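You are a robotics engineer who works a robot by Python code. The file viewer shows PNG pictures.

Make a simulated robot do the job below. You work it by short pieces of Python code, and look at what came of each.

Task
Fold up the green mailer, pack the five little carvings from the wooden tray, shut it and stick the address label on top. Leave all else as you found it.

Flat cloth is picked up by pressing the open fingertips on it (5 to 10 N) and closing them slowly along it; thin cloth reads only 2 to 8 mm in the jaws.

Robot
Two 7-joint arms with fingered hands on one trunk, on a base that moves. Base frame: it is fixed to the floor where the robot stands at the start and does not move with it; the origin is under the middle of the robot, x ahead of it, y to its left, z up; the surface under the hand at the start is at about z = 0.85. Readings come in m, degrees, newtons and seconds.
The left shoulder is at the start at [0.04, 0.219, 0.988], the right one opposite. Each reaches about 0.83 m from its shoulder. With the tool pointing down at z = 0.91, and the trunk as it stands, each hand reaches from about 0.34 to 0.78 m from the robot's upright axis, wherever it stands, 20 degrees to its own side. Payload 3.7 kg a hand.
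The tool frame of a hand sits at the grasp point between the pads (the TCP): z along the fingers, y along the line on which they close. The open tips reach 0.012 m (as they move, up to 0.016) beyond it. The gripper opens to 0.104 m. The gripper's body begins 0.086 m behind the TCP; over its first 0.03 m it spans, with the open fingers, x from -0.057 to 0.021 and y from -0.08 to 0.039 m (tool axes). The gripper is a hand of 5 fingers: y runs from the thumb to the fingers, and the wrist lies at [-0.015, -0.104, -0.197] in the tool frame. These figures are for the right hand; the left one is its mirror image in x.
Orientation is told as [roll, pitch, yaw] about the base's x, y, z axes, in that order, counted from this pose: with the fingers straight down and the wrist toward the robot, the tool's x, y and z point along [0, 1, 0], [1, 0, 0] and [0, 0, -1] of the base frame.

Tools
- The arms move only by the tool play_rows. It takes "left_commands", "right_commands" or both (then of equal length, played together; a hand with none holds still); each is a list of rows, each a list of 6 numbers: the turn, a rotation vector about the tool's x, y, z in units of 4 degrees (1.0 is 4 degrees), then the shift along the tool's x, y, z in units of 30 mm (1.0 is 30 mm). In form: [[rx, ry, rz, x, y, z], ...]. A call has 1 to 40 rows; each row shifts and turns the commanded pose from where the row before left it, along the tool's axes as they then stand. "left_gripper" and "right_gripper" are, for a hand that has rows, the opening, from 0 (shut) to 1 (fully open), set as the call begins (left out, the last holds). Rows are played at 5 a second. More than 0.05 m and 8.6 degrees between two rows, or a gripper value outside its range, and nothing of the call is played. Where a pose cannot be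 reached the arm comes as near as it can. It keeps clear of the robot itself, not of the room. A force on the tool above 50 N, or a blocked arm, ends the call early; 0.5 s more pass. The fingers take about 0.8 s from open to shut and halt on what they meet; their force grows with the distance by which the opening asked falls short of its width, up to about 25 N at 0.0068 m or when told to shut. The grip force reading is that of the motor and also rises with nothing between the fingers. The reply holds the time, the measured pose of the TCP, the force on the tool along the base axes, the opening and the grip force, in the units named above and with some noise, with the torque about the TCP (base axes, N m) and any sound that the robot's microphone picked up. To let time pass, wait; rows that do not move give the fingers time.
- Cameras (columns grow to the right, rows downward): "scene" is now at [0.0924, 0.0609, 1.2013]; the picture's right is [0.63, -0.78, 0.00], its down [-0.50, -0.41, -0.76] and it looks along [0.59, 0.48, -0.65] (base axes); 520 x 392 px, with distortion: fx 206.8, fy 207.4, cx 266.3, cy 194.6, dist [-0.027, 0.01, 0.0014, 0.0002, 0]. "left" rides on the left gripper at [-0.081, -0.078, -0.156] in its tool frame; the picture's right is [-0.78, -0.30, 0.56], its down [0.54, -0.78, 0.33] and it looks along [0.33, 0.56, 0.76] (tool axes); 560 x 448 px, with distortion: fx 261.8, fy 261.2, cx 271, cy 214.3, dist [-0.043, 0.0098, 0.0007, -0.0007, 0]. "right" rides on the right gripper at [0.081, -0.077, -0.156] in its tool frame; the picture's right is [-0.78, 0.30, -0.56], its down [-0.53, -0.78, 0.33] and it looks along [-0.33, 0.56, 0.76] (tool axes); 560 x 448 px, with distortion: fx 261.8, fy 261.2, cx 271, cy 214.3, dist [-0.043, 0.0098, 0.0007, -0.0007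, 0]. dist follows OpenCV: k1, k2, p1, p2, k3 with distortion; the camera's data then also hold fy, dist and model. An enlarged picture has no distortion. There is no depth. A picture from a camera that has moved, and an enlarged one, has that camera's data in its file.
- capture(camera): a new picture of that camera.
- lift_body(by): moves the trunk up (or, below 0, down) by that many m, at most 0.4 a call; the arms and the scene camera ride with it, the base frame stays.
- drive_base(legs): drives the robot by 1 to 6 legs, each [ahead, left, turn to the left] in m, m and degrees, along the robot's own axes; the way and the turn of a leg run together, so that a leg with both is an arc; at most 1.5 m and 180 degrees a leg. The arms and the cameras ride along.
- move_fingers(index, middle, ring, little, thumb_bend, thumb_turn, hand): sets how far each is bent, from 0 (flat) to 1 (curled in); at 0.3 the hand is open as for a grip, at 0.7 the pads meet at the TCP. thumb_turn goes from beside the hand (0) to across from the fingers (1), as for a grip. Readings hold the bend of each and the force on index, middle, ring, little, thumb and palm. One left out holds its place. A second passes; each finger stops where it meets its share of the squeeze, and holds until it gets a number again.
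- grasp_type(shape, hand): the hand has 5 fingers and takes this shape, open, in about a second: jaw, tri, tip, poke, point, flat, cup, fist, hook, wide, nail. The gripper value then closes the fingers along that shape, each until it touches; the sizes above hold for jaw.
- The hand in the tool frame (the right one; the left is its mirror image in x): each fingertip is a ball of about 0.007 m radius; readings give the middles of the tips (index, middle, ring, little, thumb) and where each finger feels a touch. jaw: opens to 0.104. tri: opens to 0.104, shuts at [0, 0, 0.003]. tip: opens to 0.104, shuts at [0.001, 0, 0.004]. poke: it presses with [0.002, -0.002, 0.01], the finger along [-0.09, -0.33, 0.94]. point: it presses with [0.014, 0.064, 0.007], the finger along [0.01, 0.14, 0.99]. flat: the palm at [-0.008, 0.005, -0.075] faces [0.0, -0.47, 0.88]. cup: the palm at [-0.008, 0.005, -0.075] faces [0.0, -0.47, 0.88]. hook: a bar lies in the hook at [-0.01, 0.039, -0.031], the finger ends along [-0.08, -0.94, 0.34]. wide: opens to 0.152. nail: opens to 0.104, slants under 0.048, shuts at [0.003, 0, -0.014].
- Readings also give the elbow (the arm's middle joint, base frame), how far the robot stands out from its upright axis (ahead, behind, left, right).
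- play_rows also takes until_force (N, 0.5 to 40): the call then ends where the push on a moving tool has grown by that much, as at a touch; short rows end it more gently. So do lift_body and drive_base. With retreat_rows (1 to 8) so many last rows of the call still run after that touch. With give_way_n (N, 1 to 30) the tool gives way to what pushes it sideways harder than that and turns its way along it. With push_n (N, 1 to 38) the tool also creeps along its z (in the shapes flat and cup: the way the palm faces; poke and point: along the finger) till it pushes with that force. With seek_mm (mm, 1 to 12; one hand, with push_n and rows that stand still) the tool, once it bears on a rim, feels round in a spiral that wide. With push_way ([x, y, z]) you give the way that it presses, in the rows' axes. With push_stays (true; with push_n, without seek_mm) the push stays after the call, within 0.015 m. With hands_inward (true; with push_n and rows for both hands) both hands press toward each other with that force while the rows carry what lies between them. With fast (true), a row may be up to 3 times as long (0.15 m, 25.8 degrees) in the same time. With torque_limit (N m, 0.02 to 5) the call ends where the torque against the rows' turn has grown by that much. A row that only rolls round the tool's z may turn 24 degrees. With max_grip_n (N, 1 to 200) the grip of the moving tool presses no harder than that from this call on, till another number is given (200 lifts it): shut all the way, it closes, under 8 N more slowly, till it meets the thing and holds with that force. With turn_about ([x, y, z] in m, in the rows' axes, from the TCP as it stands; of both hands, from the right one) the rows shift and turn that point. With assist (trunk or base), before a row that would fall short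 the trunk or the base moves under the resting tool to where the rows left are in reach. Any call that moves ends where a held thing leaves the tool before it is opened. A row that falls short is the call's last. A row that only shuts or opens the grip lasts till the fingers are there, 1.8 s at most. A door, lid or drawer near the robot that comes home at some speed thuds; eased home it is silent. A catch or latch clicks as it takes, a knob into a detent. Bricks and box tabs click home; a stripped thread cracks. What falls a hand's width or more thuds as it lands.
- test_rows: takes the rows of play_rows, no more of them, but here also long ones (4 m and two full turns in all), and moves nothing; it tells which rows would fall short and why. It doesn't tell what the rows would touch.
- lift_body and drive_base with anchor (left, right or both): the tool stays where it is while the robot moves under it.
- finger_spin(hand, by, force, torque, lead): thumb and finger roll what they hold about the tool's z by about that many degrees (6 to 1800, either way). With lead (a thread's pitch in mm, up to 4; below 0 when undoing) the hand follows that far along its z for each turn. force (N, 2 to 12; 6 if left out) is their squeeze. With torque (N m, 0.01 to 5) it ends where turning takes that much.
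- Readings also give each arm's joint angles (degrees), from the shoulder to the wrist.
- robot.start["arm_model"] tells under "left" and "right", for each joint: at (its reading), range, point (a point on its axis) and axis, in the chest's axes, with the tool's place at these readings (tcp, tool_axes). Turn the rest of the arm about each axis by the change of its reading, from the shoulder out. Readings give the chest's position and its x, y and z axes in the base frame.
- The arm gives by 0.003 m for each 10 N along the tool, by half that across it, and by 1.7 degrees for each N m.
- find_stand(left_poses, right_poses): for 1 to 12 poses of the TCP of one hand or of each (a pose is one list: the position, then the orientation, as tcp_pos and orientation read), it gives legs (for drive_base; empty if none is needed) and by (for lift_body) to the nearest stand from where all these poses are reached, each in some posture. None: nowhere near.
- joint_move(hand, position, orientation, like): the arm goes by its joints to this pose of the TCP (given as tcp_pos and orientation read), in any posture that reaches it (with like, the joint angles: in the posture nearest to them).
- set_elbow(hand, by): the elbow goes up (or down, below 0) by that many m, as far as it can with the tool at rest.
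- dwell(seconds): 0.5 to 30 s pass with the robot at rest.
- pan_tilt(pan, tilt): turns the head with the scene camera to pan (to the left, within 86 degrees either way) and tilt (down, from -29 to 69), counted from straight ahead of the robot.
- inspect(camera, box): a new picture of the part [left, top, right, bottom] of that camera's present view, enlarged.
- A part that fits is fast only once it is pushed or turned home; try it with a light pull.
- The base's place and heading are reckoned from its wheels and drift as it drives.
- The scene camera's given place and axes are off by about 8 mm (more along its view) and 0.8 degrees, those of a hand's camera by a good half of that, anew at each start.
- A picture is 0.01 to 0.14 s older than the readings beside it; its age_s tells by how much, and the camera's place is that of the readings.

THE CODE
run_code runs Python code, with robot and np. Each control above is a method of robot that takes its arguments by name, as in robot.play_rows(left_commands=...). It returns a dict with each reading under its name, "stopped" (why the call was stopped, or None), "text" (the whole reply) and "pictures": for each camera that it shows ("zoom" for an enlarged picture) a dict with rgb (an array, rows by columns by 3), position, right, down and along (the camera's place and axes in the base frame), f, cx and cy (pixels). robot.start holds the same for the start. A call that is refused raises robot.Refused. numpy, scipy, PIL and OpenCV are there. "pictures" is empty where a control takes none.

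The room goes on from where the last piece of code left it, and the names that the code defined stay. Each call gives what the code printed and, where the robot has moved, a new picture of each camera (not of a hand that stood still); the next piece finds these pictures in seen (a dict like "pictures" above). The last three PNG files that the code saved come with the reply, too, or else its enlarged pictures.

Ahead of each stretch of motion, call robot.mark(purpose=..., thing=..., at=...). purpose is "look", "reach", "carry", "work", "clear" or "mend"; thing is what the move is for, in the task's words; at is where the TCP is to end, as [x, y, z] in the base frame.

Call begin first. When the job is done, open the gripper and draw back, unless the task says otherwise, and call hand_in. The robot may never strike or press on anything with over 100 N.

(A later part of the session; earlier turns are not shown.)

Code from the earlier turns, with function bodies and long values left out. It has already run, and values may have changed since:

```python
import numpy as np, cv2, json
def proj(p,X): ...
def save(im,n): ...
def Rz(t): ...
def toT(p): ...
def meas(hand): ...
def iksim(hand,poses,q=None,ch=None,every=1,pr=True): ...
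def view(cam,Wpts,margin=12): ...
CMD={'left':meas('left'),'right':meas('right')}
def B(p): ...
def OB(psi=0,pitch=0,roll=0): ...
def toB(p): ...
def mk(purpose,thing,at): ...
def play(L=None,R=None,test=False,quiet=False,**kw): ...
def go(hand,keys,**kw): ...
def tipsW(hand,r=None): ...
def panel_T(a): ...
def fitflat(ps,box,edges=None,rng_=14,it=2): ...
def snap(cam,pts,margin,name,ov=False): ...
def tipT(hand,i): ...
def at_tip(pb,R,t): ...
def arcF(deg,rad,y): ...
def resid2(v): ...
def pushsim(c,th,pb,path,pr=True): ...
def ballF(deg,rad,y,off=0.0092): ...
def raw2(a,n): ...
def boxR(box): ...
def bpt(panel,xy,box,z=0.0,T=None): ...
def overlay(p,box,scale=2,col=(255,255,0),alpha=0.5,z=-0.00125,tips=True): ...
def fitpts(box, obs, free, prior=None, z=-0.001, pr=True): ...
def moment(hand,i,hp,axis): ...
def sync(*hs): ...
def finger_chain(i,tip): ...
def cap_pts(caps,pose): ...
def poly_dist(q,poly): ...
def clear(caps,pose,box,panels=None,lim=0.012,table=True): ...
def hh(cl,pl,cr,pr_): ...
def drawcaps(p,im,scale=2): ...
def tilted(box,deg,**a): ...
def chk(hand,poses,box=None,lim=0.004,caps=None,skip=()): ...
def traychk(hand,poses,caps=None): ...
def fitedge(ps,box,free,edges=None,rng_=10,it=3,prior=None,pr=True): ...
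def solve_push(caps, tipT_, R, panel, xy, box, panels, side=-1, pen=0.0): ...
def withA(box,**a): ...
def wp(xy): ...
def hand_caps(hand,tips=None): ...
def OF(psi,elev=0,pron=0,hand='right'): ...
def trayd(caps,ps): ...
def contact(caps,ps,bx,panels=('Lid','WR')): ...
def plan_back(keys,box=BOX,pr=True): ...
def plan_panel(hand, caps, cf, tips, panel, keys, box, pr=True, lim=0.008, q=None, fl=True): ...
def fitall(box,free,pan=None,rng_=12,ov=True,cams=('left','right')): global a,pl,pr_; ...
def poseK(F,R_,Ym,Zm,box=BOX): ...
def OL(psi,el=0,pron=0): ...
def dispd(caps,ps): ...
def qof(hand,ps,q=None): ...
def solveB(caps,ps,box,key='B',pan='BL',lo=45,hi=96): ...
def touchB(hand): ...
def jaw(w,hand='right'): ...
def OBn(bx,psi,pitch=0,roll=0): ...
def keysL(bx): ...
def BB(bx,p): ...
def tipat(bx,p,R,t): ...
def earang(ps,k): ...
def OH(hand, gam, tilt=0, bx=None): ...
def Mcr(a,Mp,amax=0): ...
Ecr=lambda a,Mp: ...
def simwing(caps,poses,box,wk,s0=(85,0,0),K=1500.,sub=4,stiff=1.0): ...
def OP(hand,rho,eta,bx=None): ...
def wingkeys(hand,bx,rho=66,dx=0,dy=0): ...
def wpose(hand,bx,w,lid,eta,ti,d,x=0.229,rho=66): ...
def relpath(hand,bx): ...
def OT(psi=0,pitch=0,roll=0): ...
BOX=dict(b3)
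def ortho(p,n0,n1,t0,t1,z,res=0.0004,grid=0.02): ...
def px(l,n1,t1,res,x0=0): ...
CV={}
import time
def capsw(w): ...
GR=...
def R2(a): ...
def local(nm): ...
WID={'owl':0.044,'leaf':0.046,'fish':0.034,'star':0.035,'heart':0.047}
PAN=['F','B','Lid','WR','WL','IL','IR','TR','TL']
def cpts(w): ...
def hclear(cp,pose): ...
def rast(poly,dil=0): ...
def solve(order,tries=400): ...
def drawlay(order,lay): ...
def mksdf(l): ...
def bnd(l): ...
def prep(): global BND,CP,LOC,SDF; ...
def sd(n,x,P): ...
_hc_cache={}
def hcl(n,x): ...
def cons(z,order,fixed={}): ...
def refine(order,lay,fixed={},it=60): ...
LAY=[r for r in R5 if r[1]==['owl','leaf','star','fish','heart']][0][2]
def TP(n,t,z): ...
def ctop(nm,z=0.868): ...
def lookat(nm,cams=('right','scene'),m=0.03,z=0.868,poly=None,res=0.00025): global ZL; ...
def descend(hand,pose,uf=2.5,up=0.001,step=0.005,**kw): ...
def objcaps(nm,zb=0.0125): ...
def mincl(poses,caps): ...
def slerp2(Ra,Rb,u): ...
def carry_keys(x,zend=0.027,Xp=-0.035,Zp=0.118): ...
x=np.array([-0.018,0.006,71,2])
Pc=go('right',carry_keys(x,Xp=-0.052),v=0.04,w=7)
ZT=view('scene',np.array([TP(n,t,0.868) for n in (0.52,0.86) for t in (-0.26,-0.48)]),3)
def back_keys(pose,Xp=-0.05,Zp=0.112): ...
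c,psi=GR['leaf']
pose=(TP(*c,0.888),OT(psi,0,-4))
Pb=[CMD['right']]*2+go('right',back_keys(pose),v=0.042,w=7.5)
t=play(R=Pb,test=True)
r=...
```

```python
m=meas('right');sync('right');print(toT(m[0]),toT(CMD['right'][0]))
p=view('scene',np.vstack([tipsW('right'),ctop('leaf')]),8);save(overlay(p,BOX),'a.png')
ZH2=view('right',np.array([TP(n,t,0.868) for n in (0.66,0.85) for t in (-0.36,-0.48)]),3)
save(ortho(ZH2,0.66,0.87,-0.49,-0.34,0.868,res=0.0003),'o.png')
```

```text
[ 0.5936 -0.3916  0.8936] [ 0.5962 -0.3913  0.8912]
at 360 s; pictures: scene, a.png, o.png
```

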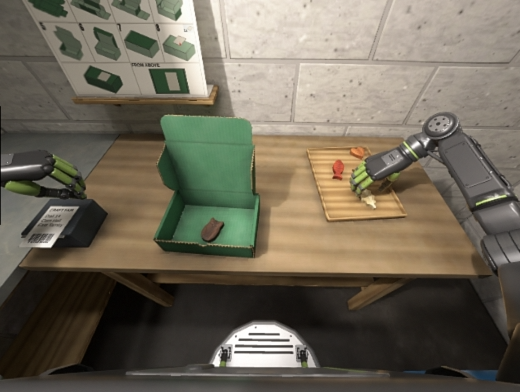

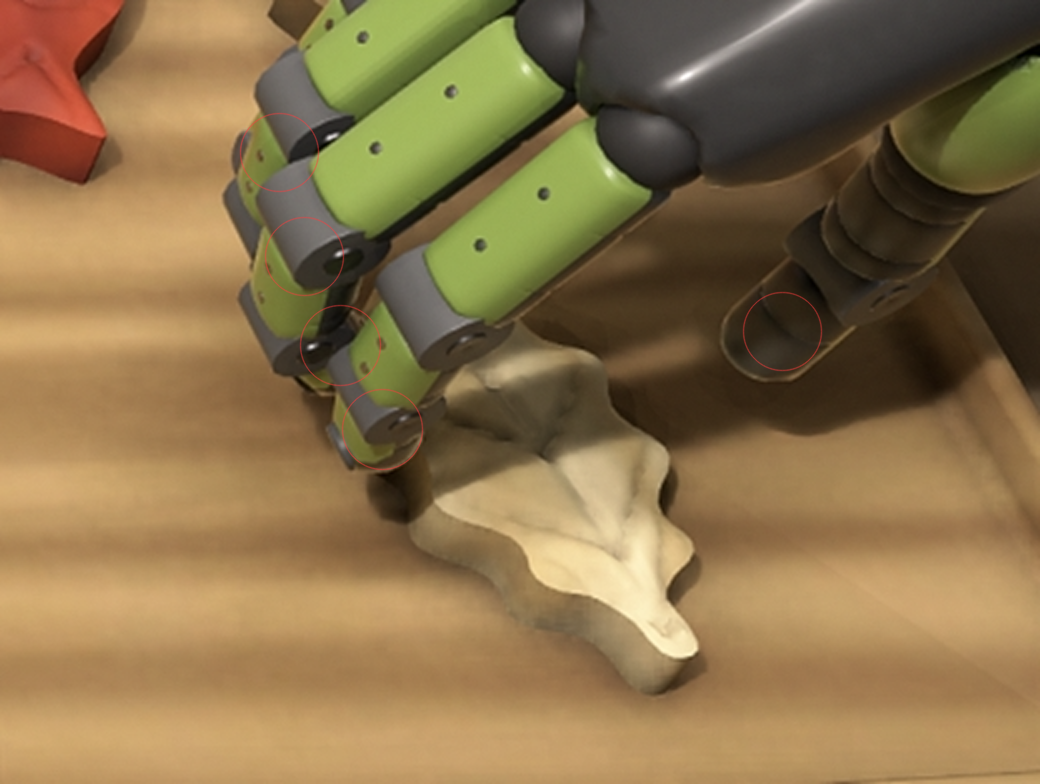

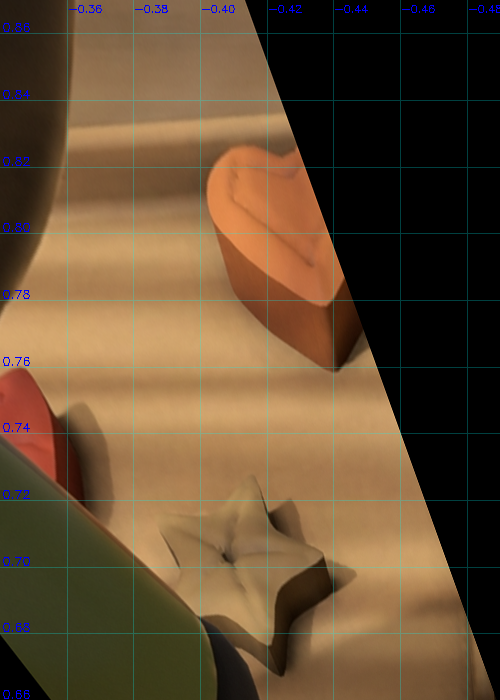

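```python
mk('reach','leaf carving',TP(0.597,-0.394,0.867))
r=descend('right',(TP(0.598,-0.394,0.858),OT(101,0,-4)),uf=2.0,up=0.0005,step=0.006)
print(np.round(toT(tipsW('right')),4))
if toT(tipsW('right'))[[0,1,4],2].min()<0.869:
    sync('right')
    r=play(R=[CMD['right']]*2,right_gripper=0.0,max_grip_n=8)
    print(np.round(toT(tipsW('right')),4))
lookat('leaf')
```

```text
right off target 0.0089 m 0.2 deg
t 362.0 stopped: None
  right tcp [0.6705, -0.249, 0.8673] ori [-4.0, 0.0, 113.9] F [0.4, 0.0, -0.4] w 0.0647 fing [0.1, 0.0, 0.1, 0.1, 0.1, 0.0] q [52.7, 44.0, -37.9, 63.9, 93.5, -96.4, -92.0]
  >> right joints allow a turn about the tool's z of: [170.0, -90.0]
  >> a touch in row 6; it went on from row 7
[[ 0.5845 -0.3581  0.8619]
 [ 0.6013 -0.3547  0.8644]
 [ 0.6176 -0.3511  0.8692]
 [ 0.6301 -0.3457  0.8826]
 [ 0.6044 -0.4335  0.8643]]
  right off target 0.0008 m 0.2 deg
t 364.3 stopped: None
  right tcp [0.6704, -0.2487, 0.8673] ori [-4.1, -0.1, 113.8] F [-0.6, -0.9, 2.3] w 0.0374 fing [6.4, 3.1, 0.0, 0.0, 8.1, 0.1] q [52.7, 44.0, -37.9, 63.9, 93.5, -96.3, -92.0]
  >> right joints allow a turn about the tool's z of: [170.0, -90.0]
[[ 0.5863 -0.3717  0.8626]
 [ 0.6033 -0.3681  0.8639]
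 [ 0.6204 -0.3712  0.8689]
 [ 0.634  -0.3664  0.8823]
 [ 0.6031 -0.4233  0.8649]]
n1,t1,res 0.652 -0.328 0.00025 width 520
at 364 s; pictures: scene, right, o.png
```

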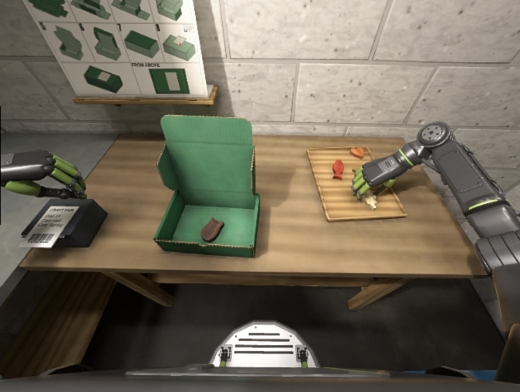

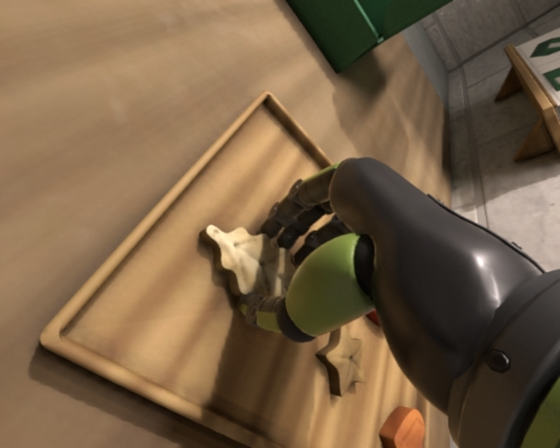

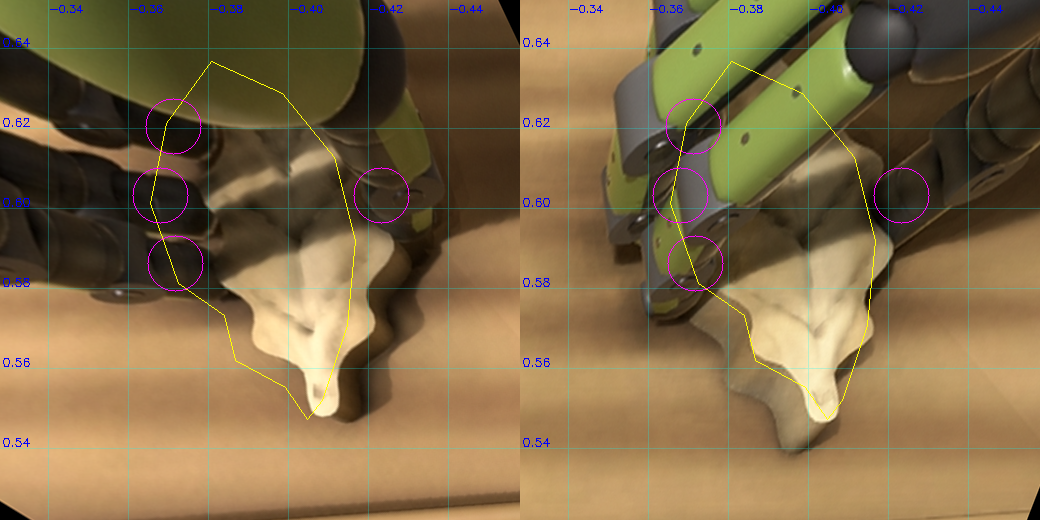

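```python
def orthoB(p,z=0.013,res=0.0003,polys=()):
    xs=np.arange(0.085,-0.085,-res);ys=np.arange(0.125,-0.125,-res);X_,Y_=np.meshgrid(xs,ys,indexing='ij')
    W=np.stack([X_.ravel(),Y_.ravel(),np.full(X_.size,z)],1)@Rz(BOX['th']).T+BOX['C']
    uv=proj(p,W).astype(np.float32);im=cv2.remap(p['rgb'],uv[:,0].reshape(X_.shape),uv[:,1].reshape(X_.shape),cv2.INTER_CUBIC)
    f=lambda q:np.round(np.c_[(0.125-q[:,1])/res,(0.085-q[:,0])/res]).astype(np.int32)
    for q in polys: cv2.polylines(im,[f(q)],True,(255,255,0),1)
    cv2.polylines(im,[f(np.array([[-.075,-.1105],[-.075,.1105],[.075,.1105],[.075,-.1105]]))],True,(0,255,255),1)
    return im
def boxview(): return view('scene',np.array([B([i*.08,j*.12,z]) for i in(-1,1) for j in(-1,1) for z in (0,0.07)]),4)
def placed(n,x): return local(n)@R2(x[2]).T+x[:2]
s=CV['leaf'][0].copy();CV['leaf']=(CV['leaf']-s)@R2(-6).T+s+[0,-0.001]
GR['leaf']=(tuple(toT(meas('right')[0])[:2]),101);WID['leaf']=0.040;WID['owl']=0.04
GR['star']=((0.702,-0.4045),-10);GR['fish']=((0.718,-0.3325),75)
prep();_hc_cache.clear()
FIX={'owl':np.array([-0.018,0.005,71,0])}
m,LAY=refine(['owl','leaf','star','fish','heart'],LAY,FIX,it=40);print(m,{n:np.round(v,3).tolist() for n,v in LAY.items()})
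save(orthoB(boxview(),polys=[placed(n,LAY[n]) for n in LAY]),'o.png')
```

```text
6.453159102526862 {'owl': [-0.018, 0.005, 71.0, 0.0], 'leaf': [-0.023, -0.055, 26.892, -6.0], 'star': [0.024, 0.04, -8.781, 10.0], 'fish': [0.028, -0.046, -21.513, 10.0], 'heart': [-0.027, 0.064, 46.079, 8.495]}
at 364 s; pictures: o.png
```

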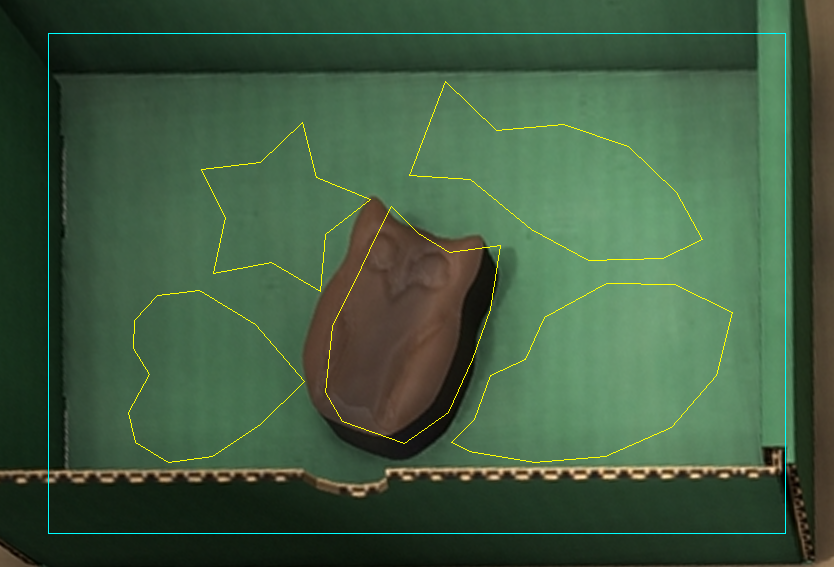

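```python
FIX={'owl':np.array([-0.015,0.011,71,0])}
m,LAY=refine(['owl','leaf','star','fish','heart'],LAY,FIX,it=40);print(m,{n:np.round(v,3).tolist() for n,v in LAY.items()})
x=LAY['leaf'].copy();x[3]=max(x[3],-4)
def carry_keys2(x,roll=0,zend=0.027,Xp=-0.052,Zp=0.118):
    P0,R0_=CMD['right'];b0=toB(P0);Rt=OB(x[2],x[3],roll)
    ks=[(P0+[0,0,0.028],R0_),
        (B([b0[0]*0.7+Xp*0.3,b0[1]*0.72-0.17*0.28,0.09]),slerp2(R0_,Rt,0.25)),
        (B([Xp*0.9+b0[0]*0.1,-0.2,Zp]),slerp2(R0_,Rt,0.7)),
        (B([x[0]*0.4+Xp*0.6,x[1]*0.6-0.12*0.4,Zp-0.004]),slerp2(R0_,Rt,0.95)),
        (B([x[0]*0.9,x[1],0.07]),Rt),(B([x[0],x[1],zend]),Rt)]
    return ks
Pc=go('right',carry_keys2(x,-4),v=0.04,w=7.5);print(len(Pc))
mincl(Pc,hand_caps('right')+objcaps('leaf'));t=play(R=Pc,test=True)
save(orthoB(boxview(),polys=[placed(n,LAY[n]) for n in LAY]),'o.png')
```

```text
4.09595345444155 {'owl': [-0.015, 0.011, 71.0, 0.0], 'leaf': [-0.023, -0.055, 26.892, -6.0], 'star': [0.025, 0.044, -6.837, 10.0], 'fish': [0.028, -0.046, -21.513, 10.0], 'heart': [-0.024, 0.068, 42.644, 10.0]}
16
10:20 11:14 12:17 13:13 14:13 15:13
TEST 16 rows: every row is in reach
right fingertips at the last pose, as now bent (base frame): [[0.461, 0.131, 0.87], [0.471, 0.117, 0.871], [0.475, 0.1, 0.876], [0.487, 0.09, 0.89], [0.421, 0.095, 0.875]]
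at 364 s; pictures: scene, o.png
```

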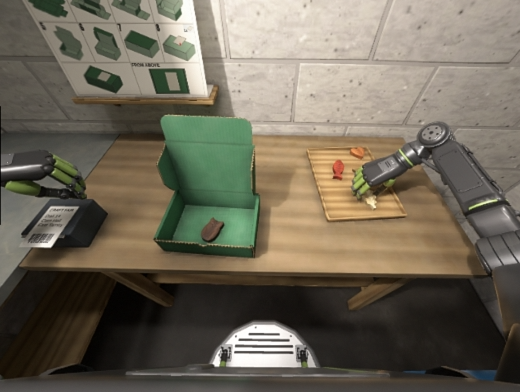

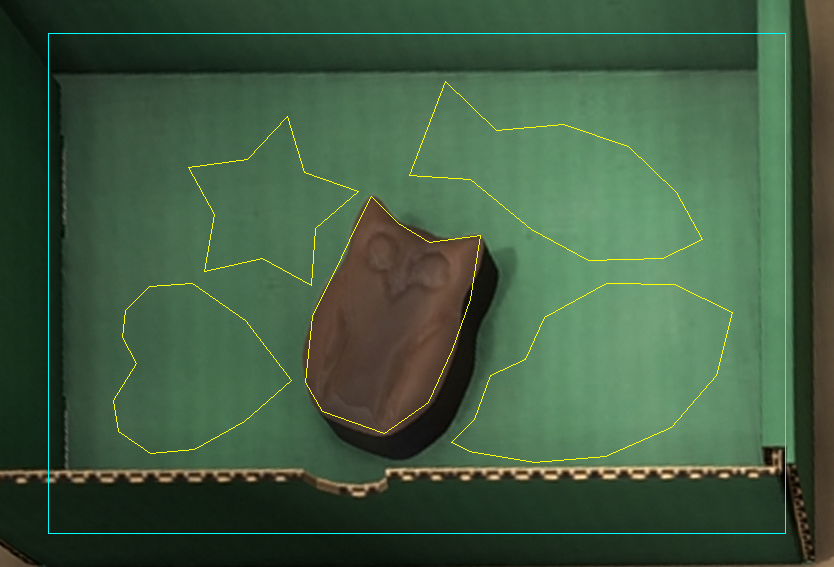

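```python
mk('carry','leaf carving',B([x[0],x[1],0.013]))
r=play(R=Pc)
print(toB(meas('right')[0]),r['right_grasp_force'])
p=view('right',np.array([B([i*.08,j,0.01]) for i in(-1,1) for j in(-0.12,0.05)]),4)
save(np.vstack([orthoB(p,z=0.027),orthoB(p,z=0.013,polys=[placed('owl',FIX['owl'])])]),'o.png')
```

```text
right off target 0.0025 m 0.3 deg
t 368.0 stopped: None
  right tcp [0.4437, 0.113, 0.8764] ori [-4.3, 4.0, 35.8] F [-0.9, -0.5, 0.1] w 0.037 fing [5.1, 3.3, 0.1, 0.1, 8.4, 0.0] q [71.5, 7.3, -90.6, 112.1, 38.5, -92.0, 78.2]
  >> right joints allow a turn about the tool's z of: [100.0, -190.0]
[-0.0239 -0.0537  0.0252] 8.1
at 368 s; pictures: scene, right, o.png
```

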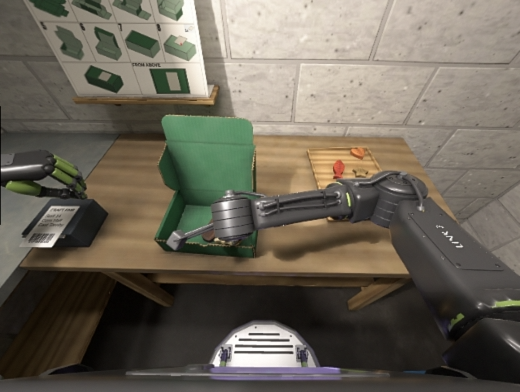

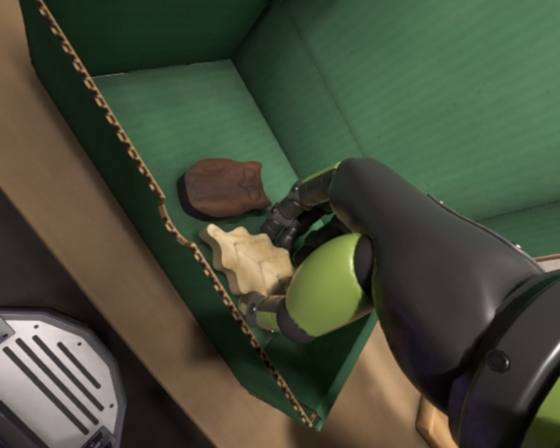

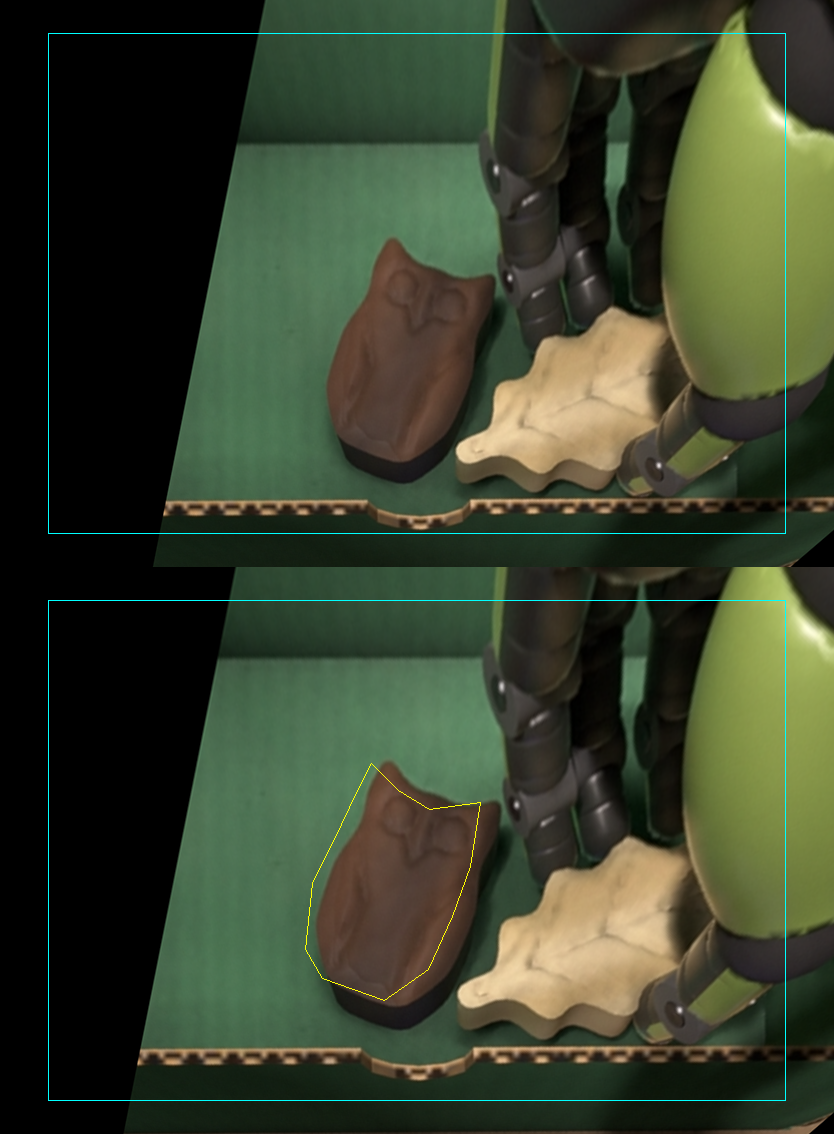

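```python
mk('carry','leaf carving',B([x[0],x[1],0.013]))
r=descend('right',(B([x[0],x[1]-0.001,0.008]),OB(x[2],x[3],-4)),uf=2.0,up=0.0005)
print(toB(meas('right')[0]),np.round(toB(tipsW('right')),4))
touched=bool(r['stopped']) or 'a touch' in r['text']
FIX={'owl':np.array([-0.016,0.007,71,0]),'leaf':np.r_[toB(meas('right')[0])[:2],x[2],0]}
sc=np.array([0.702,-0.405]);GR['star']=(tuple(sc+[0.0066,-0.0069]),33.5);WID['star']=0.028
c,psi=GR['star'];pose=(TP(*c,0.888),OT(psi,0,-2))
if touched and toB(meas('right')[0])[2]<0.019:
    sync('right')
    Pb=[CMD['right']]*2+go('right',back_keys(pose),v=0.042,w=7.5)
    mincl(Pb,capsw(0.05));t=play(R=Pb,test=True)
    if 'every row' in t['text']:
        mk('reach','star carving',TP(*c,0.868))
        r=play(R=Pb,right_gripper=0.049/0.152)
        lookat('star')
        save(orthoB(boxview(),polys=[placed(n,FIX[n]) for n in FIX]),'a.png')
```

```text
right off target 0.0072 m 0.3 deg
t 369.6 stopped: None
  right tcp [0.444, 0.1116, 0.8667] ori [-4.0, 4.0, 35.9] F [-1.2, 0.0, -0.8] w 0.0373 fing [4.9, 3.5, 0.0, 0.0, 8.3, 0.1] q [70.5, 7.8, -91.3, 111.6, 37.2, -90.9, 77.9]
  >> right joints allow a turn about the tool's z of: [100.0, -190.0]
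  >> a touch in row 4; it went on from row 5
[-0.0238 -0.0551  0.0155] [[-0.0061 -0.0389  0.0091]
 [ 0.0018 -0.0529  0.0105]
 [ 0.0045 -0.0713  0.0158]
 [ 0.0138 -0.0826  0.0289]
 [-0.0505 -0.0695  0.0153]]
0:12(F/thumbIP) 1:12(F/thumbIP) 2:13 3:14 4:16 5:13 6:30
TEST 19 rows: every row is in reach
right fingertips at the last pose, as now bent (base frame): [[0.794, -0.221, 0.886], [0.805, -0.232, 0.887], [0.813, -0.249, 0.891], [0.826, -0.257, 0.904], [0.761, -0.264, 0.888]]
  right off target 0.0058 m 0.4 deg
t 374.5 stopped: None
  right tcp [0.7801, -0.242, 0.8927] ori [-2.3, -0.1, 46.4] F [-0.2, 0.2, 0.6] w 0.0491 fing [0.1, 0.0, 0.1, 0.0, 0.1, 0.0] q [71.3, 50.8, -71.9, 66.9, 89.7, -53.0, -23.7]
  >> right joints allow a turn about the tool's z of: [140.0, -40.0]
n1,t1,res 0.765 -0.339 0.00025 width 520
at 375 s; pictures: scene, right, o.png, a.png
```

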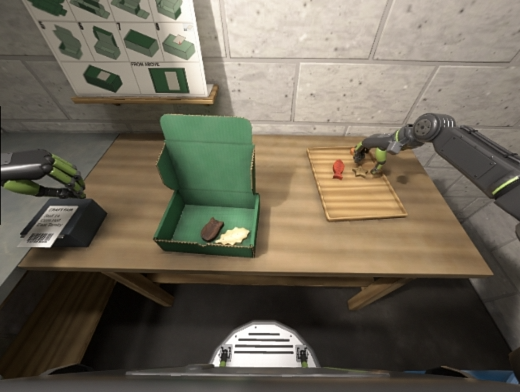

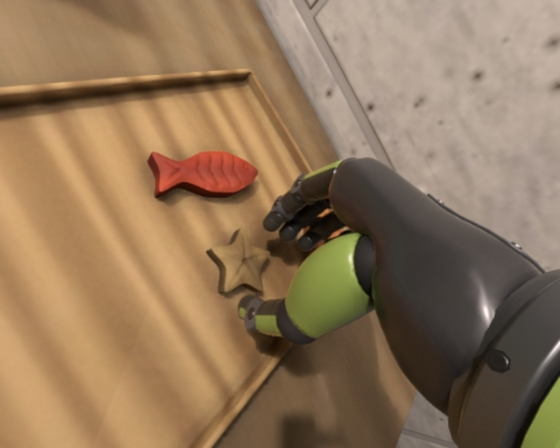

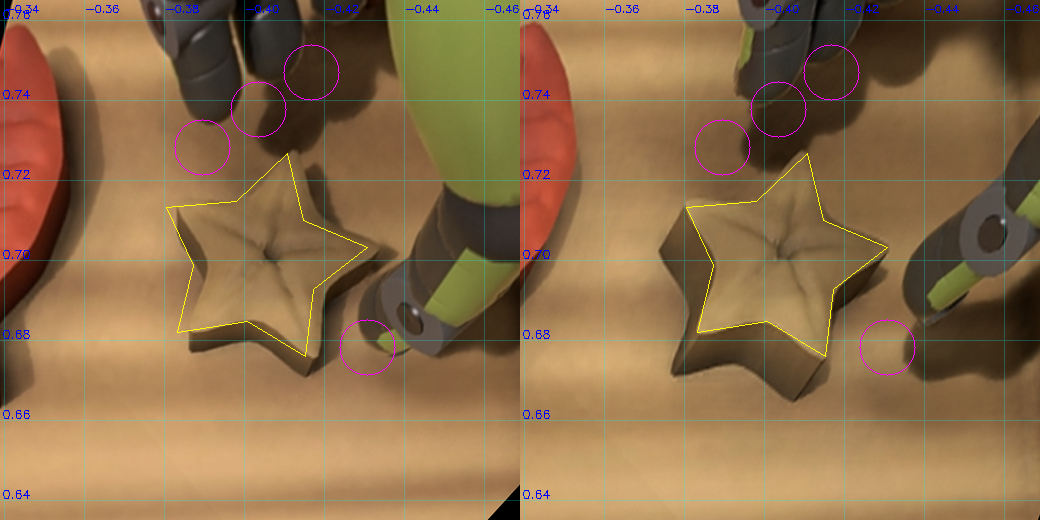

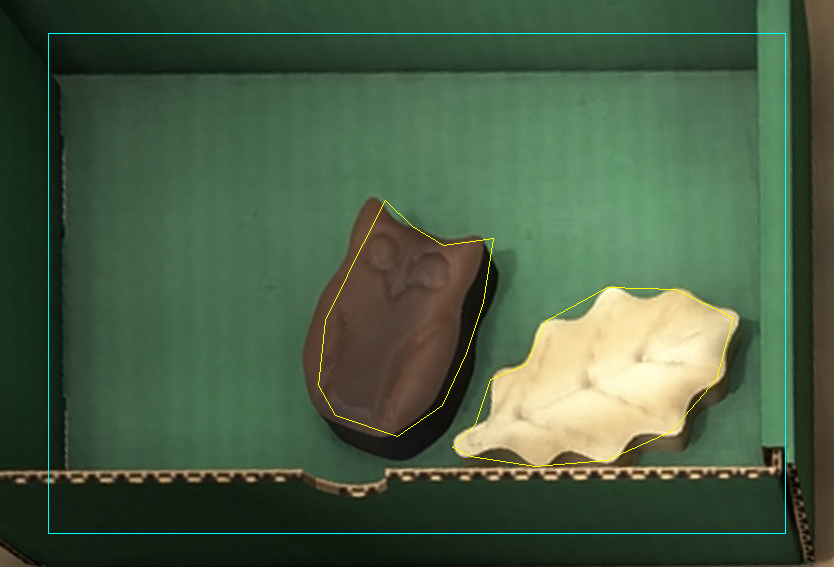

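```python
ZF=view('right',ctop('fish'),25)
sync('right');print(toT(meas('right')[0]),toT(CMD['right'][0]))
mk('reach','star carving',TP(0.7075,-0.4135,0.867))
r=descend('right',(TP(0.708,-0.4135,0.858),OT(33.5,0,-2)),uf=2.0,up=0.0005,step=0.006)
print(np.round(toT(tipsW('right')),4))
if toT(tipsW('right'))[[0,1,4],2].min()<0.867:
    sync('right')
    r=play(R=[CMD['right']]*2,right_gripper=0.0,max_grip_n=6)
    print(np.round(toT(tipsW('right')),4))
lookat('star')
save(ortho(ZF,0.65,0.78,-0.37,-0.28,0.868,res=0.0002),'a.png')
```

```text
[ 0.7052 -0.412   0.8927] [ 0.7064 -0.4128  0.8904]
  right off target 0.0082 m 0.7 deg
t 377.0 stopped: None
  right tcp [0.7827, -0.2428, 0.8667] ori [-2.5, -0.1, 46.1] F [-0.3, -0.4, 0.7] w 0.0492 fing [1.0, 0.0, 0.1, 0.1, 0.0, 0.0] q [68.6, 49.6, -71.4, 64.7, 89.8, -50.6, -25.8]
  >> right joints allow a turn about the tool's z of: [140.0, -40.0]
  >> a touch in row 6; it went on from row 7
[[ 0.7318 -0.3916  0.8628]
 [ 0.7402 -0.405   0.8634]
 [ 0.7492 -0.4184  0.8671]
 [ 0.7593 -0.4298  0.8808]
 [ 0.6805 -0.432   0.8639]]
  right off target 0.0005 m 0.0 deg
t 378.8 stopped: None
  right tcp [0.7826, -0.2428, 0.8669] ori [-2.5, -0.1, 46.1] F [0.7, -0.7, 0.6] w 0.0278 fing [3.6, 2.9, 0.0, 0.1, 5.8, 0.0] q [68.6, 49.6, -71.4, 64.7, 89.8, -50.7, -25.8]
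  >> right joints allow a turn about the tool's z of: [140.0, -40.0]
[[ 0.7207 -0.3974  0.8632]
 [ 0.7319 -0.4114  0.8636]
 [ 0.7346 -0.4282  0.8668]
 [ 0.7444 -0.4406  0.8809]
 [ 0.6881 -0.4257  0.8639]]
n1,t1,res 0.765 -0.339 0.00025 width 520
at 379 s; pictures: scene, right, o.png, a.png
```

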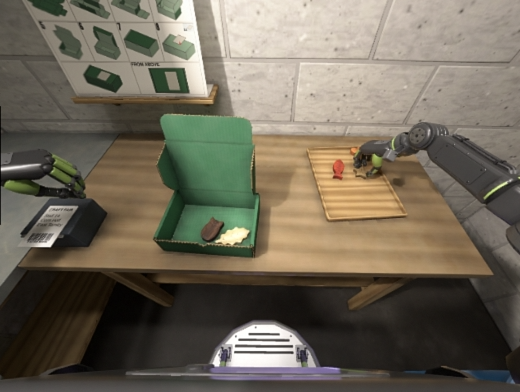

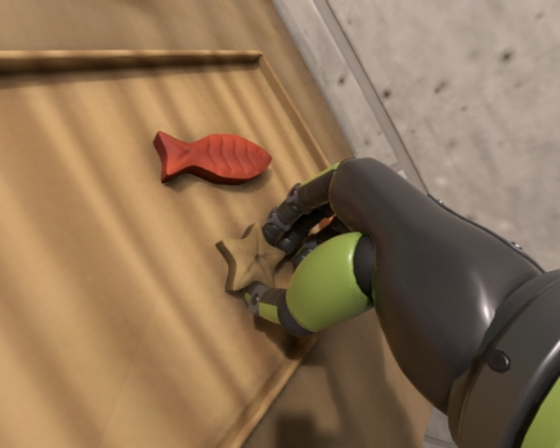

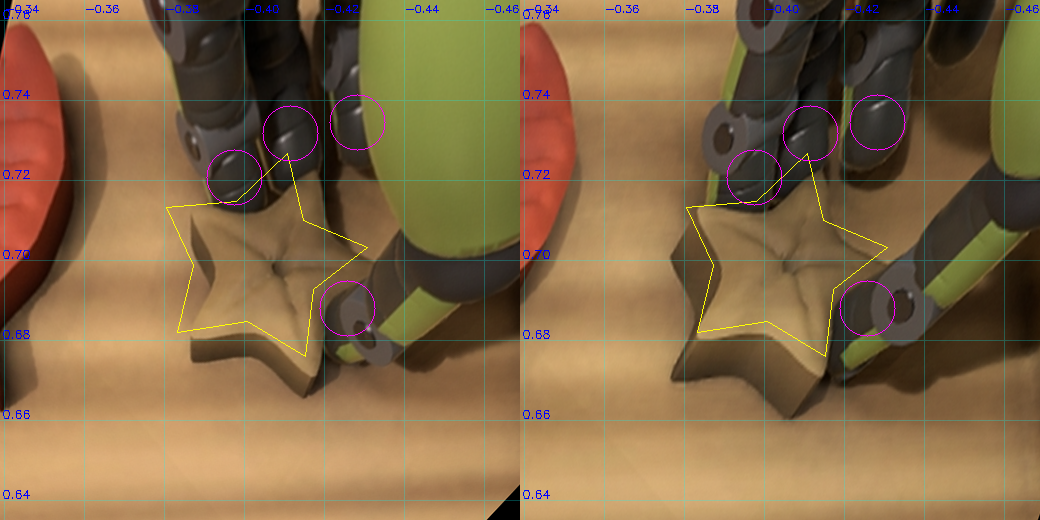

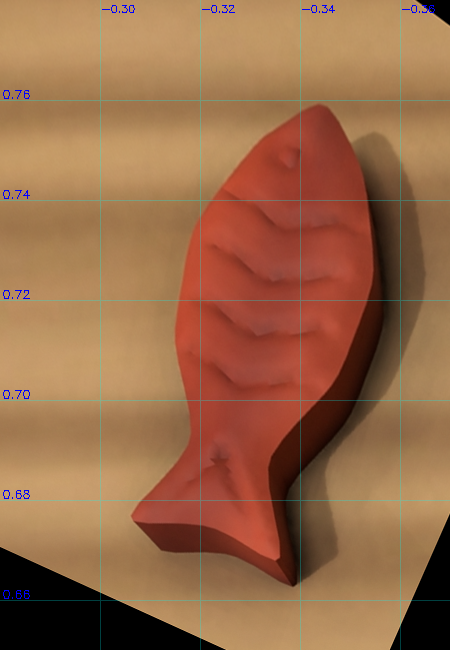

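```python
c0=CV['star'].mean(0);CV['star']=(CV['star']-c0)@R2(-7).T+c0+[-0.003,-0.003]
GR['star']=(tuple(toT(meas('right')[0])[:2]),33.2);WID['star']=0.030
CV['fish']=px([(320,104),(345,130),(366,190),(374,260),(360,330),(325,392),(272,455),(270,500),(279,560),(210,527),(132,518),(190,442),(176,330),(192,232),(255,148)],0.78,-0.28,0.0002)+[0,0.001]
GR['fish']=((0.717,-0.3325),76);WID['fish']=0.036
GR['heart']=((0.807,-0.428),-27);WID['heart']=0.044
FIX['owl']=np.array([-0.016,0.009,71,0])
prep();_hc_cache.clear();RR=[];t0=time.time()
for order in (['owl','leaf','star','fish','heart'],['owl','leaf','star','heart','fish']):
    for st,he in (([0.028,0.04,-10,8],[-0.025,0.066,45,5]),([0.025,0.05,20,8],[-0.025,0.066,45,5]),([-0.03,0.062,50,0],[0.024,0.045,-28,8]),([-0.03,0.06,0,-4],[0.024,0.045,-28,8]),([-0.03,0.065,25,-4],[0.02,0.055,0,8])):
        l0=dict(LAY);l0['star']=np.array(st);l0['heart']=np.array(he)
        m,lay=refine(order,l0,FIX,it=40);RR.append((m,order,lay))
RR.sort(key=lambda r:-r[0])
for r in RR: print(round(r[0],1),r[1][3],{n:np.round(r[2][n],3).tolist() for n in r[1][2:]})
ims=[drawlay(r[1],r[2]) for r in RR[:4]]
save(np.vstack([np.hstack(ims[:2]),np.hstack(ims[2:])]),'a.png')
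```

```text
6.4 heart {'star': [0.031, 0.028, -30.0, 10.0], 'heart': [-0.021, 0.067, 41.795, 10.0], 'fish': [0.028, -0.045, -20.775, 10.0]}
6.4 fish {'star': [0.031, 0.028, -30.0, 10.0], 'fish': [0.028, -0.045, -20.775, 10.0], 'heart': [-0.021, 0.067, 41.795, 10.0]}
6.2 heart {'star': [-0.019, 0.066, 53.489, 10.0], 'heart': [0.026, 0.042, -21.358, 10.0], 'fish': [0.028, -0.045, -21.148, 9.986]}
6.1 fish {'star': [-0.02, 0.067, 53.417, 10.0], 'fish': [0.028, -0.046, -20.512, 10.0], 'heart': [0.025, 0.043, -19.004, 10.0]}
5.3 heart {'star': [-0.022, 0.058, 5.49, -4.0], 'heart': [0.028, 0.046, -30.0, 10.0], 'fish': [0.028, -0.046, -21.513, 10.0]}
5.3 fish {'star': [-0.019, 0.067, 35.067, -3.983], 'fish': [0.028, -0.046, -21.512, 10.0], 'heart': [0.02, 0.049, -3.778, 10.0]}
5.3 heart {'star': [-0.019, 0.067, 35.069, -3.983], 'heart': [0.02, 0.049, -3.787, 10.0], 'fish': [0.028, -0.046, -21.513, 10.0]}
5.2 fish {'star': [-0.022, 0.058, 7.999, -4.0], 'fish': [0.029, -0.047, -19.725, 10.0], 'heart': [0.028, 0.047, -30.0, 10.0]}
1.5 fish {'star': [0.022, 0.049, 33.831, 10.0], 'fish': [0.028, -0.046, -21.513, 10.0], 'heart': [-0.03, 0.064, 63.399, 10.0]}
1.5 heart {'star': [0.022, 0.049, 33.816, 10.0], 'heart': [-0.03, 0.064, 63.399, 10.0], 'fish': [0.028, -0.046, -21.513, 10.0]}
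at 379 s; pictures: a.png
```

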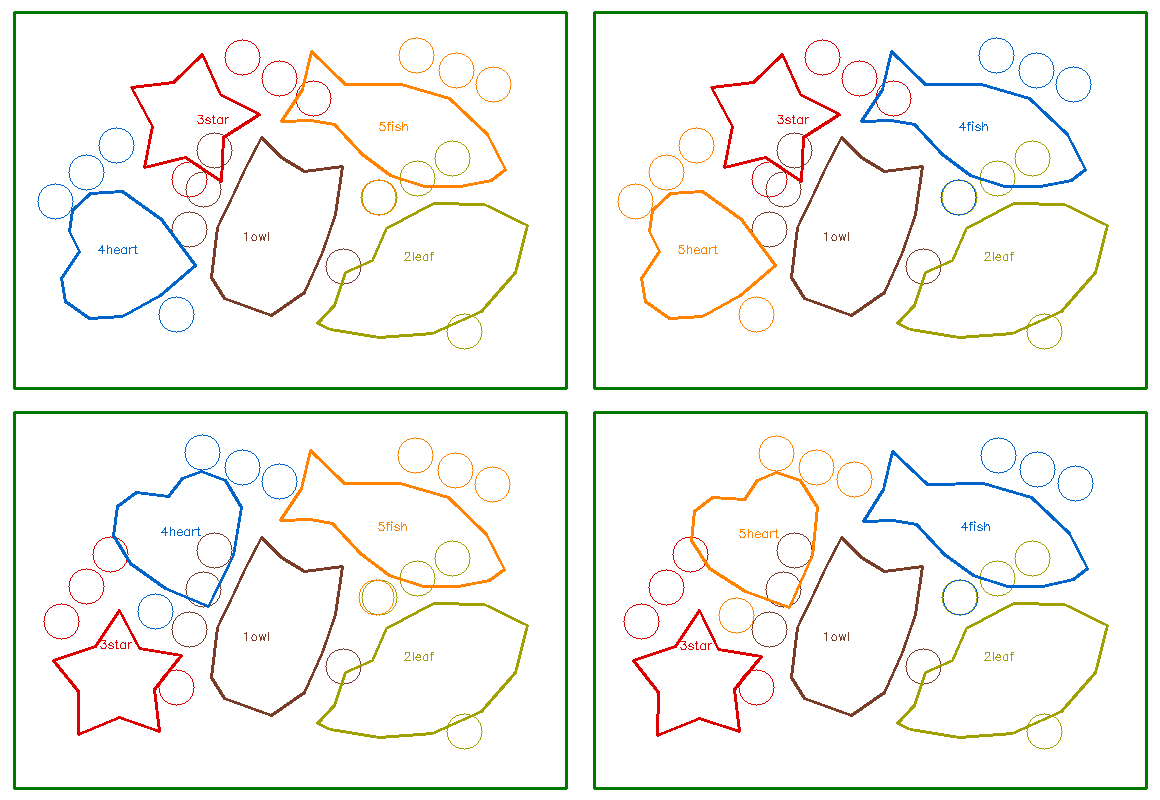

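```python
LAY=RR[3][2]
for n in ('star','heart','fish'):
    x=LAY[n];ps=(B([x[0],x[1],0.017]),OB(x[2],x[3]))
    Pt=go('right',carry_keys2(x),v=0.04,w=7.5);print(n,len(Pt));play(R=Pt,test=True);iksim('right',Pt,every=50)
x=LAY['star'].copy();x[3]=7;x[0]=-0.021;x[1]=0.066
Pc=go('right',carry_keys2(x,-2),v=0.042,w=7.5);print(len(Pc))
mincl(Pc,hand_caps('right')+objcaps('star'));mincl(Pc[-3:],capsw(0.039))
```

```text
star 21
TEST 21 rows: every row is in reach
right fingertips at the last pose, as now bent (base frame): [[0.432, 0.251, 0.882], [0.447, 0.244, 0.882], [0.458, 0.23, 0.884], [0.472, 0.223, 0.897], [0.417, 0.211, 0.876]]
0 [ 69.  50. -68.  66.  87. -54. -24.] err 0.000 elbow [ 0.44 -0.44  1.09]
20 [ 64.  -0. -87. 100.  28. -67.  54.] err 0.000 elbow [ 0.46 -0.18  1.03]
heart 20
TEST 20 rows: every row is in reach
right fingertips at the last pose, as now bent (base frame): [[0.496, 0.216, 0.882], [0.494, 0.2, 0.882], [0.484, 0.185, 0.884], [0.481, 0.169, 0.897], [0.453, 0.218, 0.876]]
0 [ 69.  50. -68.  67.  87. -54. -24.] err 0.000 elbow [ 0.44 -0.44  1.09]
19 [  66.  -21.  -90.   71.   22. -112.  108.] err 0.031 elbow [ 0.42 -0.07  1.05]
fish 18
TEST 18 rows: every row is in reach
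right fingertips at the last pose, as now bent (base frame): [[0.513, 0.128, 0.881], [0.511, 0.111, 0.882], [0.5, 0.097, 0.883], [0.497, 0.082, 0.896], [0.47, 0.131, 0.875]]
0 [ 69.  50. -68.  67.  87. -54. -24.] err 0.000 elbow [ 0.44 -0.44  1.09]
17 [  86.  -11. -108.   93.   50. -105.  131.] err 0.000 elbow [ 0.47 -0.11  1.14]
20
11:29 12:19 13:20 14:31 15:30 16:25 17:18 18:6(TL/index2) 19:2(IL/index1)
0:18 1:4(TL/index2) 2:2(IL/index1)
at 379 s; pictures: scene
```

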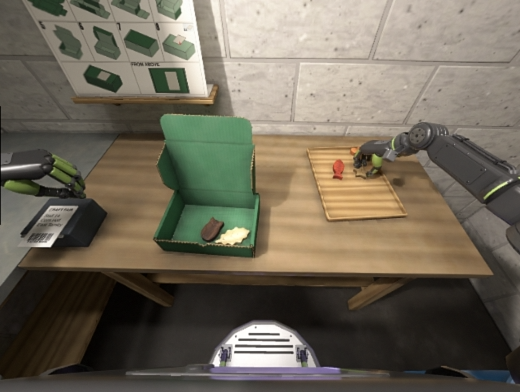

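```python
x=np.array([-0.021,0.065,46,8]);rl=5
Pc=go('right',carry_keys2(x,rl),v=0.042,w=7.5)
mincl(Pc,hand_caps('right')+objcaps('star'));mincl(Pc[-2:]+[(B([x[0],x[1],0.016]),Pc[-1][1])],capsw(0.039))
print(np.round(placed('star',x).min(0),3),np.round(placed('star',x).max(0),3))
if clear(capsw(0.039),Pc[-1],BOX,panels=PAN,lim=0.006,table=False)==[]:
    mk('carry','star carving',B([x[0],x[1],0.014]))
    r=play(R=Pc)
    print(toB(meas('right')[0]),r['right_grasp_force'])
```

```text
11:32 12:19 13:16 14:32 15:31 16:25 17:20 18:11(IL/index2) 19:9(IL/index1)
0:9(IL/index2) 1:9(IL/index2) 2:9(IL/index2)
[-0.055  0.043] [-0.005  0.094]
  right off target 0.0065 m 0.8 deg
t 383.3 stopped: None
  right tcp [0.4286, 0.2262, 0.8828] ori [5.7, -7.7, 54.9] F [0.0, 0.0, -0.7] w 0.0258 fing [2.0, 3.8, 0.1, 0.1, 5.2, 0.1] q [67.3, 1.0, -88.5, 100.9, 31.6, -67.3, 64.3]
  >> right joints allow a turn about the tool's z of: [60.0, -130.0]
[-0.0216  0.0605  0.0316] 6.4
at 383 s; pictures: scene, right
```

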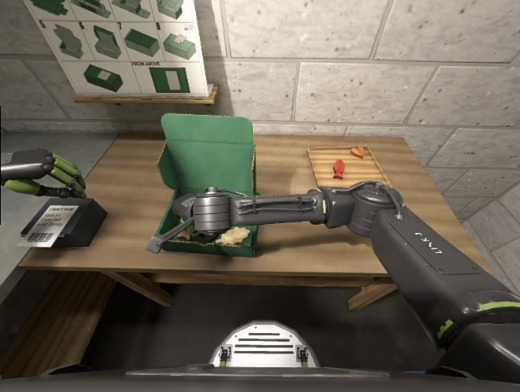

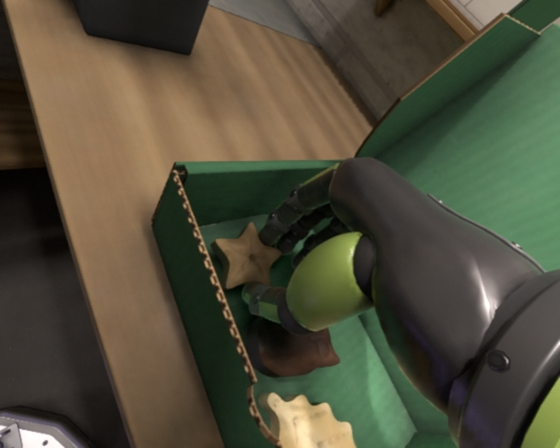

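```python
sync('right')
mk('carry','star carving',B([x[0],x[1],0.014]))
r=descend('right',(B([x[0],x[1],0.008]),OB(x[2],x[3],rl)),uf=2.0,up=0.0005)
print(toB(meas('right')[0]),np.round(toB(tipsW('right')),4))
touched=bool(r['stopped']) or 'a touch' in r['text']
FIX['star']=np.r_[toB(meas('right')[0])[:2],x[2],0]
c,psi=GR['fish'];pose=(TP(*c,0.888),OT(74,0,-7))
if touched and toB(meas('right')[0])[2]<0.022:
    sync('right')
    Pb=[CMD['right']]*2+go('right',back_keys(pose),v=0.042,w=7.5)
    mincl(Pb,capsw(0.042));t=play(R=Pb+[(TP(*c,0.862),pose[1])],test=True);iksim('right',Pb+[(TP(*c,0.862),pose[1])],every=50)
```

```text
right off target 0.0099 m 0.4 deg
t 385.0 stopped: None
  right tcp [0.4293, 0.2296, 0.8695] ori [5.2, -8.1, 55.0] F [-0.5, 0.3, -0.1] w 0.0257 fing [2.0, 3.8, 0.0, 0.0, 5.2, 0.1] q [65.9, 0.6, -89.4, 99.6, 29.4, -66.2, 64.2]
  >> right joints allow a turn about the tool's z of: [60.0, -120.0]
  >> a touch in row 5; it went on from row 6
[-0.0204  0.0638  0.0183] [[-0.0121  0.0825  0.0177]
 [ 0.0028  0.0719  0.0166]
 [ 0.0094  0.0559  0.0166]
 [ 0.0219  0.0437  0.0286]
 [-0.0364  0.0481  0.0122]]
0:9(IL/index2) 1:9(IL/index2) 2:9(IL/index2) 3:16 4:24 5:27 6:26 7:24 8:23 9:36
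TEST 22 rows: every row is in reach
right fingertips at the last pose, as now bent (base frame): [[0.768, -0.143, 0.86], [0.785, -0.142, 0.862], [0.8, -0.15, 0.867], [0.814, -0.149, 0.882], [0.772, -0.186, 0.861]]
0 [ 64.   0. -88.  99.  29. -67.  63.] err 0.000 elbow [ 0.47 -0.18  1.03]
21 [ 66.  32. -54.  46.  93. -72. -74.] err 0.000 elbow [ 0.48 -0.35  1.06]
at 385 s; pictures: scene, right
```

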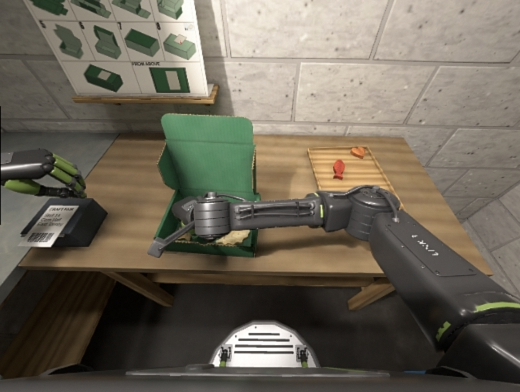

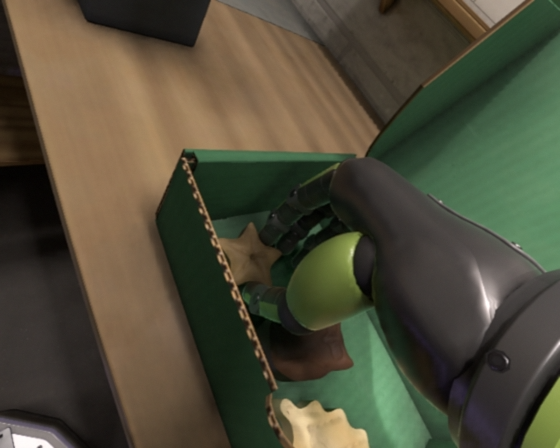

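```python
mk('reach','fish carving',TP(*c,0.868))
r=play(R=Pb,right_gripper=0.042/0.152)
lookat('fish')
save(orthoB(boxview(),polys=[placed(n,FIX[n]) for n in FIX]),'a.png')
ZH3=view('right',np.array([TP(n,t,0.868) for n in (0.76,0.85) for t in (-0.38,-0.48)]),6)
save(ortho(ZH3,0.75,0.86,-0.49,-0.37,0.869,res=0.0002),'b.png')
```

```text
right off target 0.0049 m 0.3 deg
t 390.3 stopped: None
  right tcp [0.7729, -0.1639, 0.8924] ori [-7.1, 0.1, 86.8] F [0.0, -0.4, -0.3] w 0.0422 fing [0.1, 0.0, 0.1, 0.0, 0.0, 0.1] q [74.1, 36.1, -70.1, 49.1, 105.3, -68.0, -71.9]
  >> right joints allow a turn about the tool's z of: [190.0, -20.0]
n1,t1,res 0.777 -0.268 0.00025 width 520
at 390 s; pictures: scene, right, o.png, a.png, b.png
```

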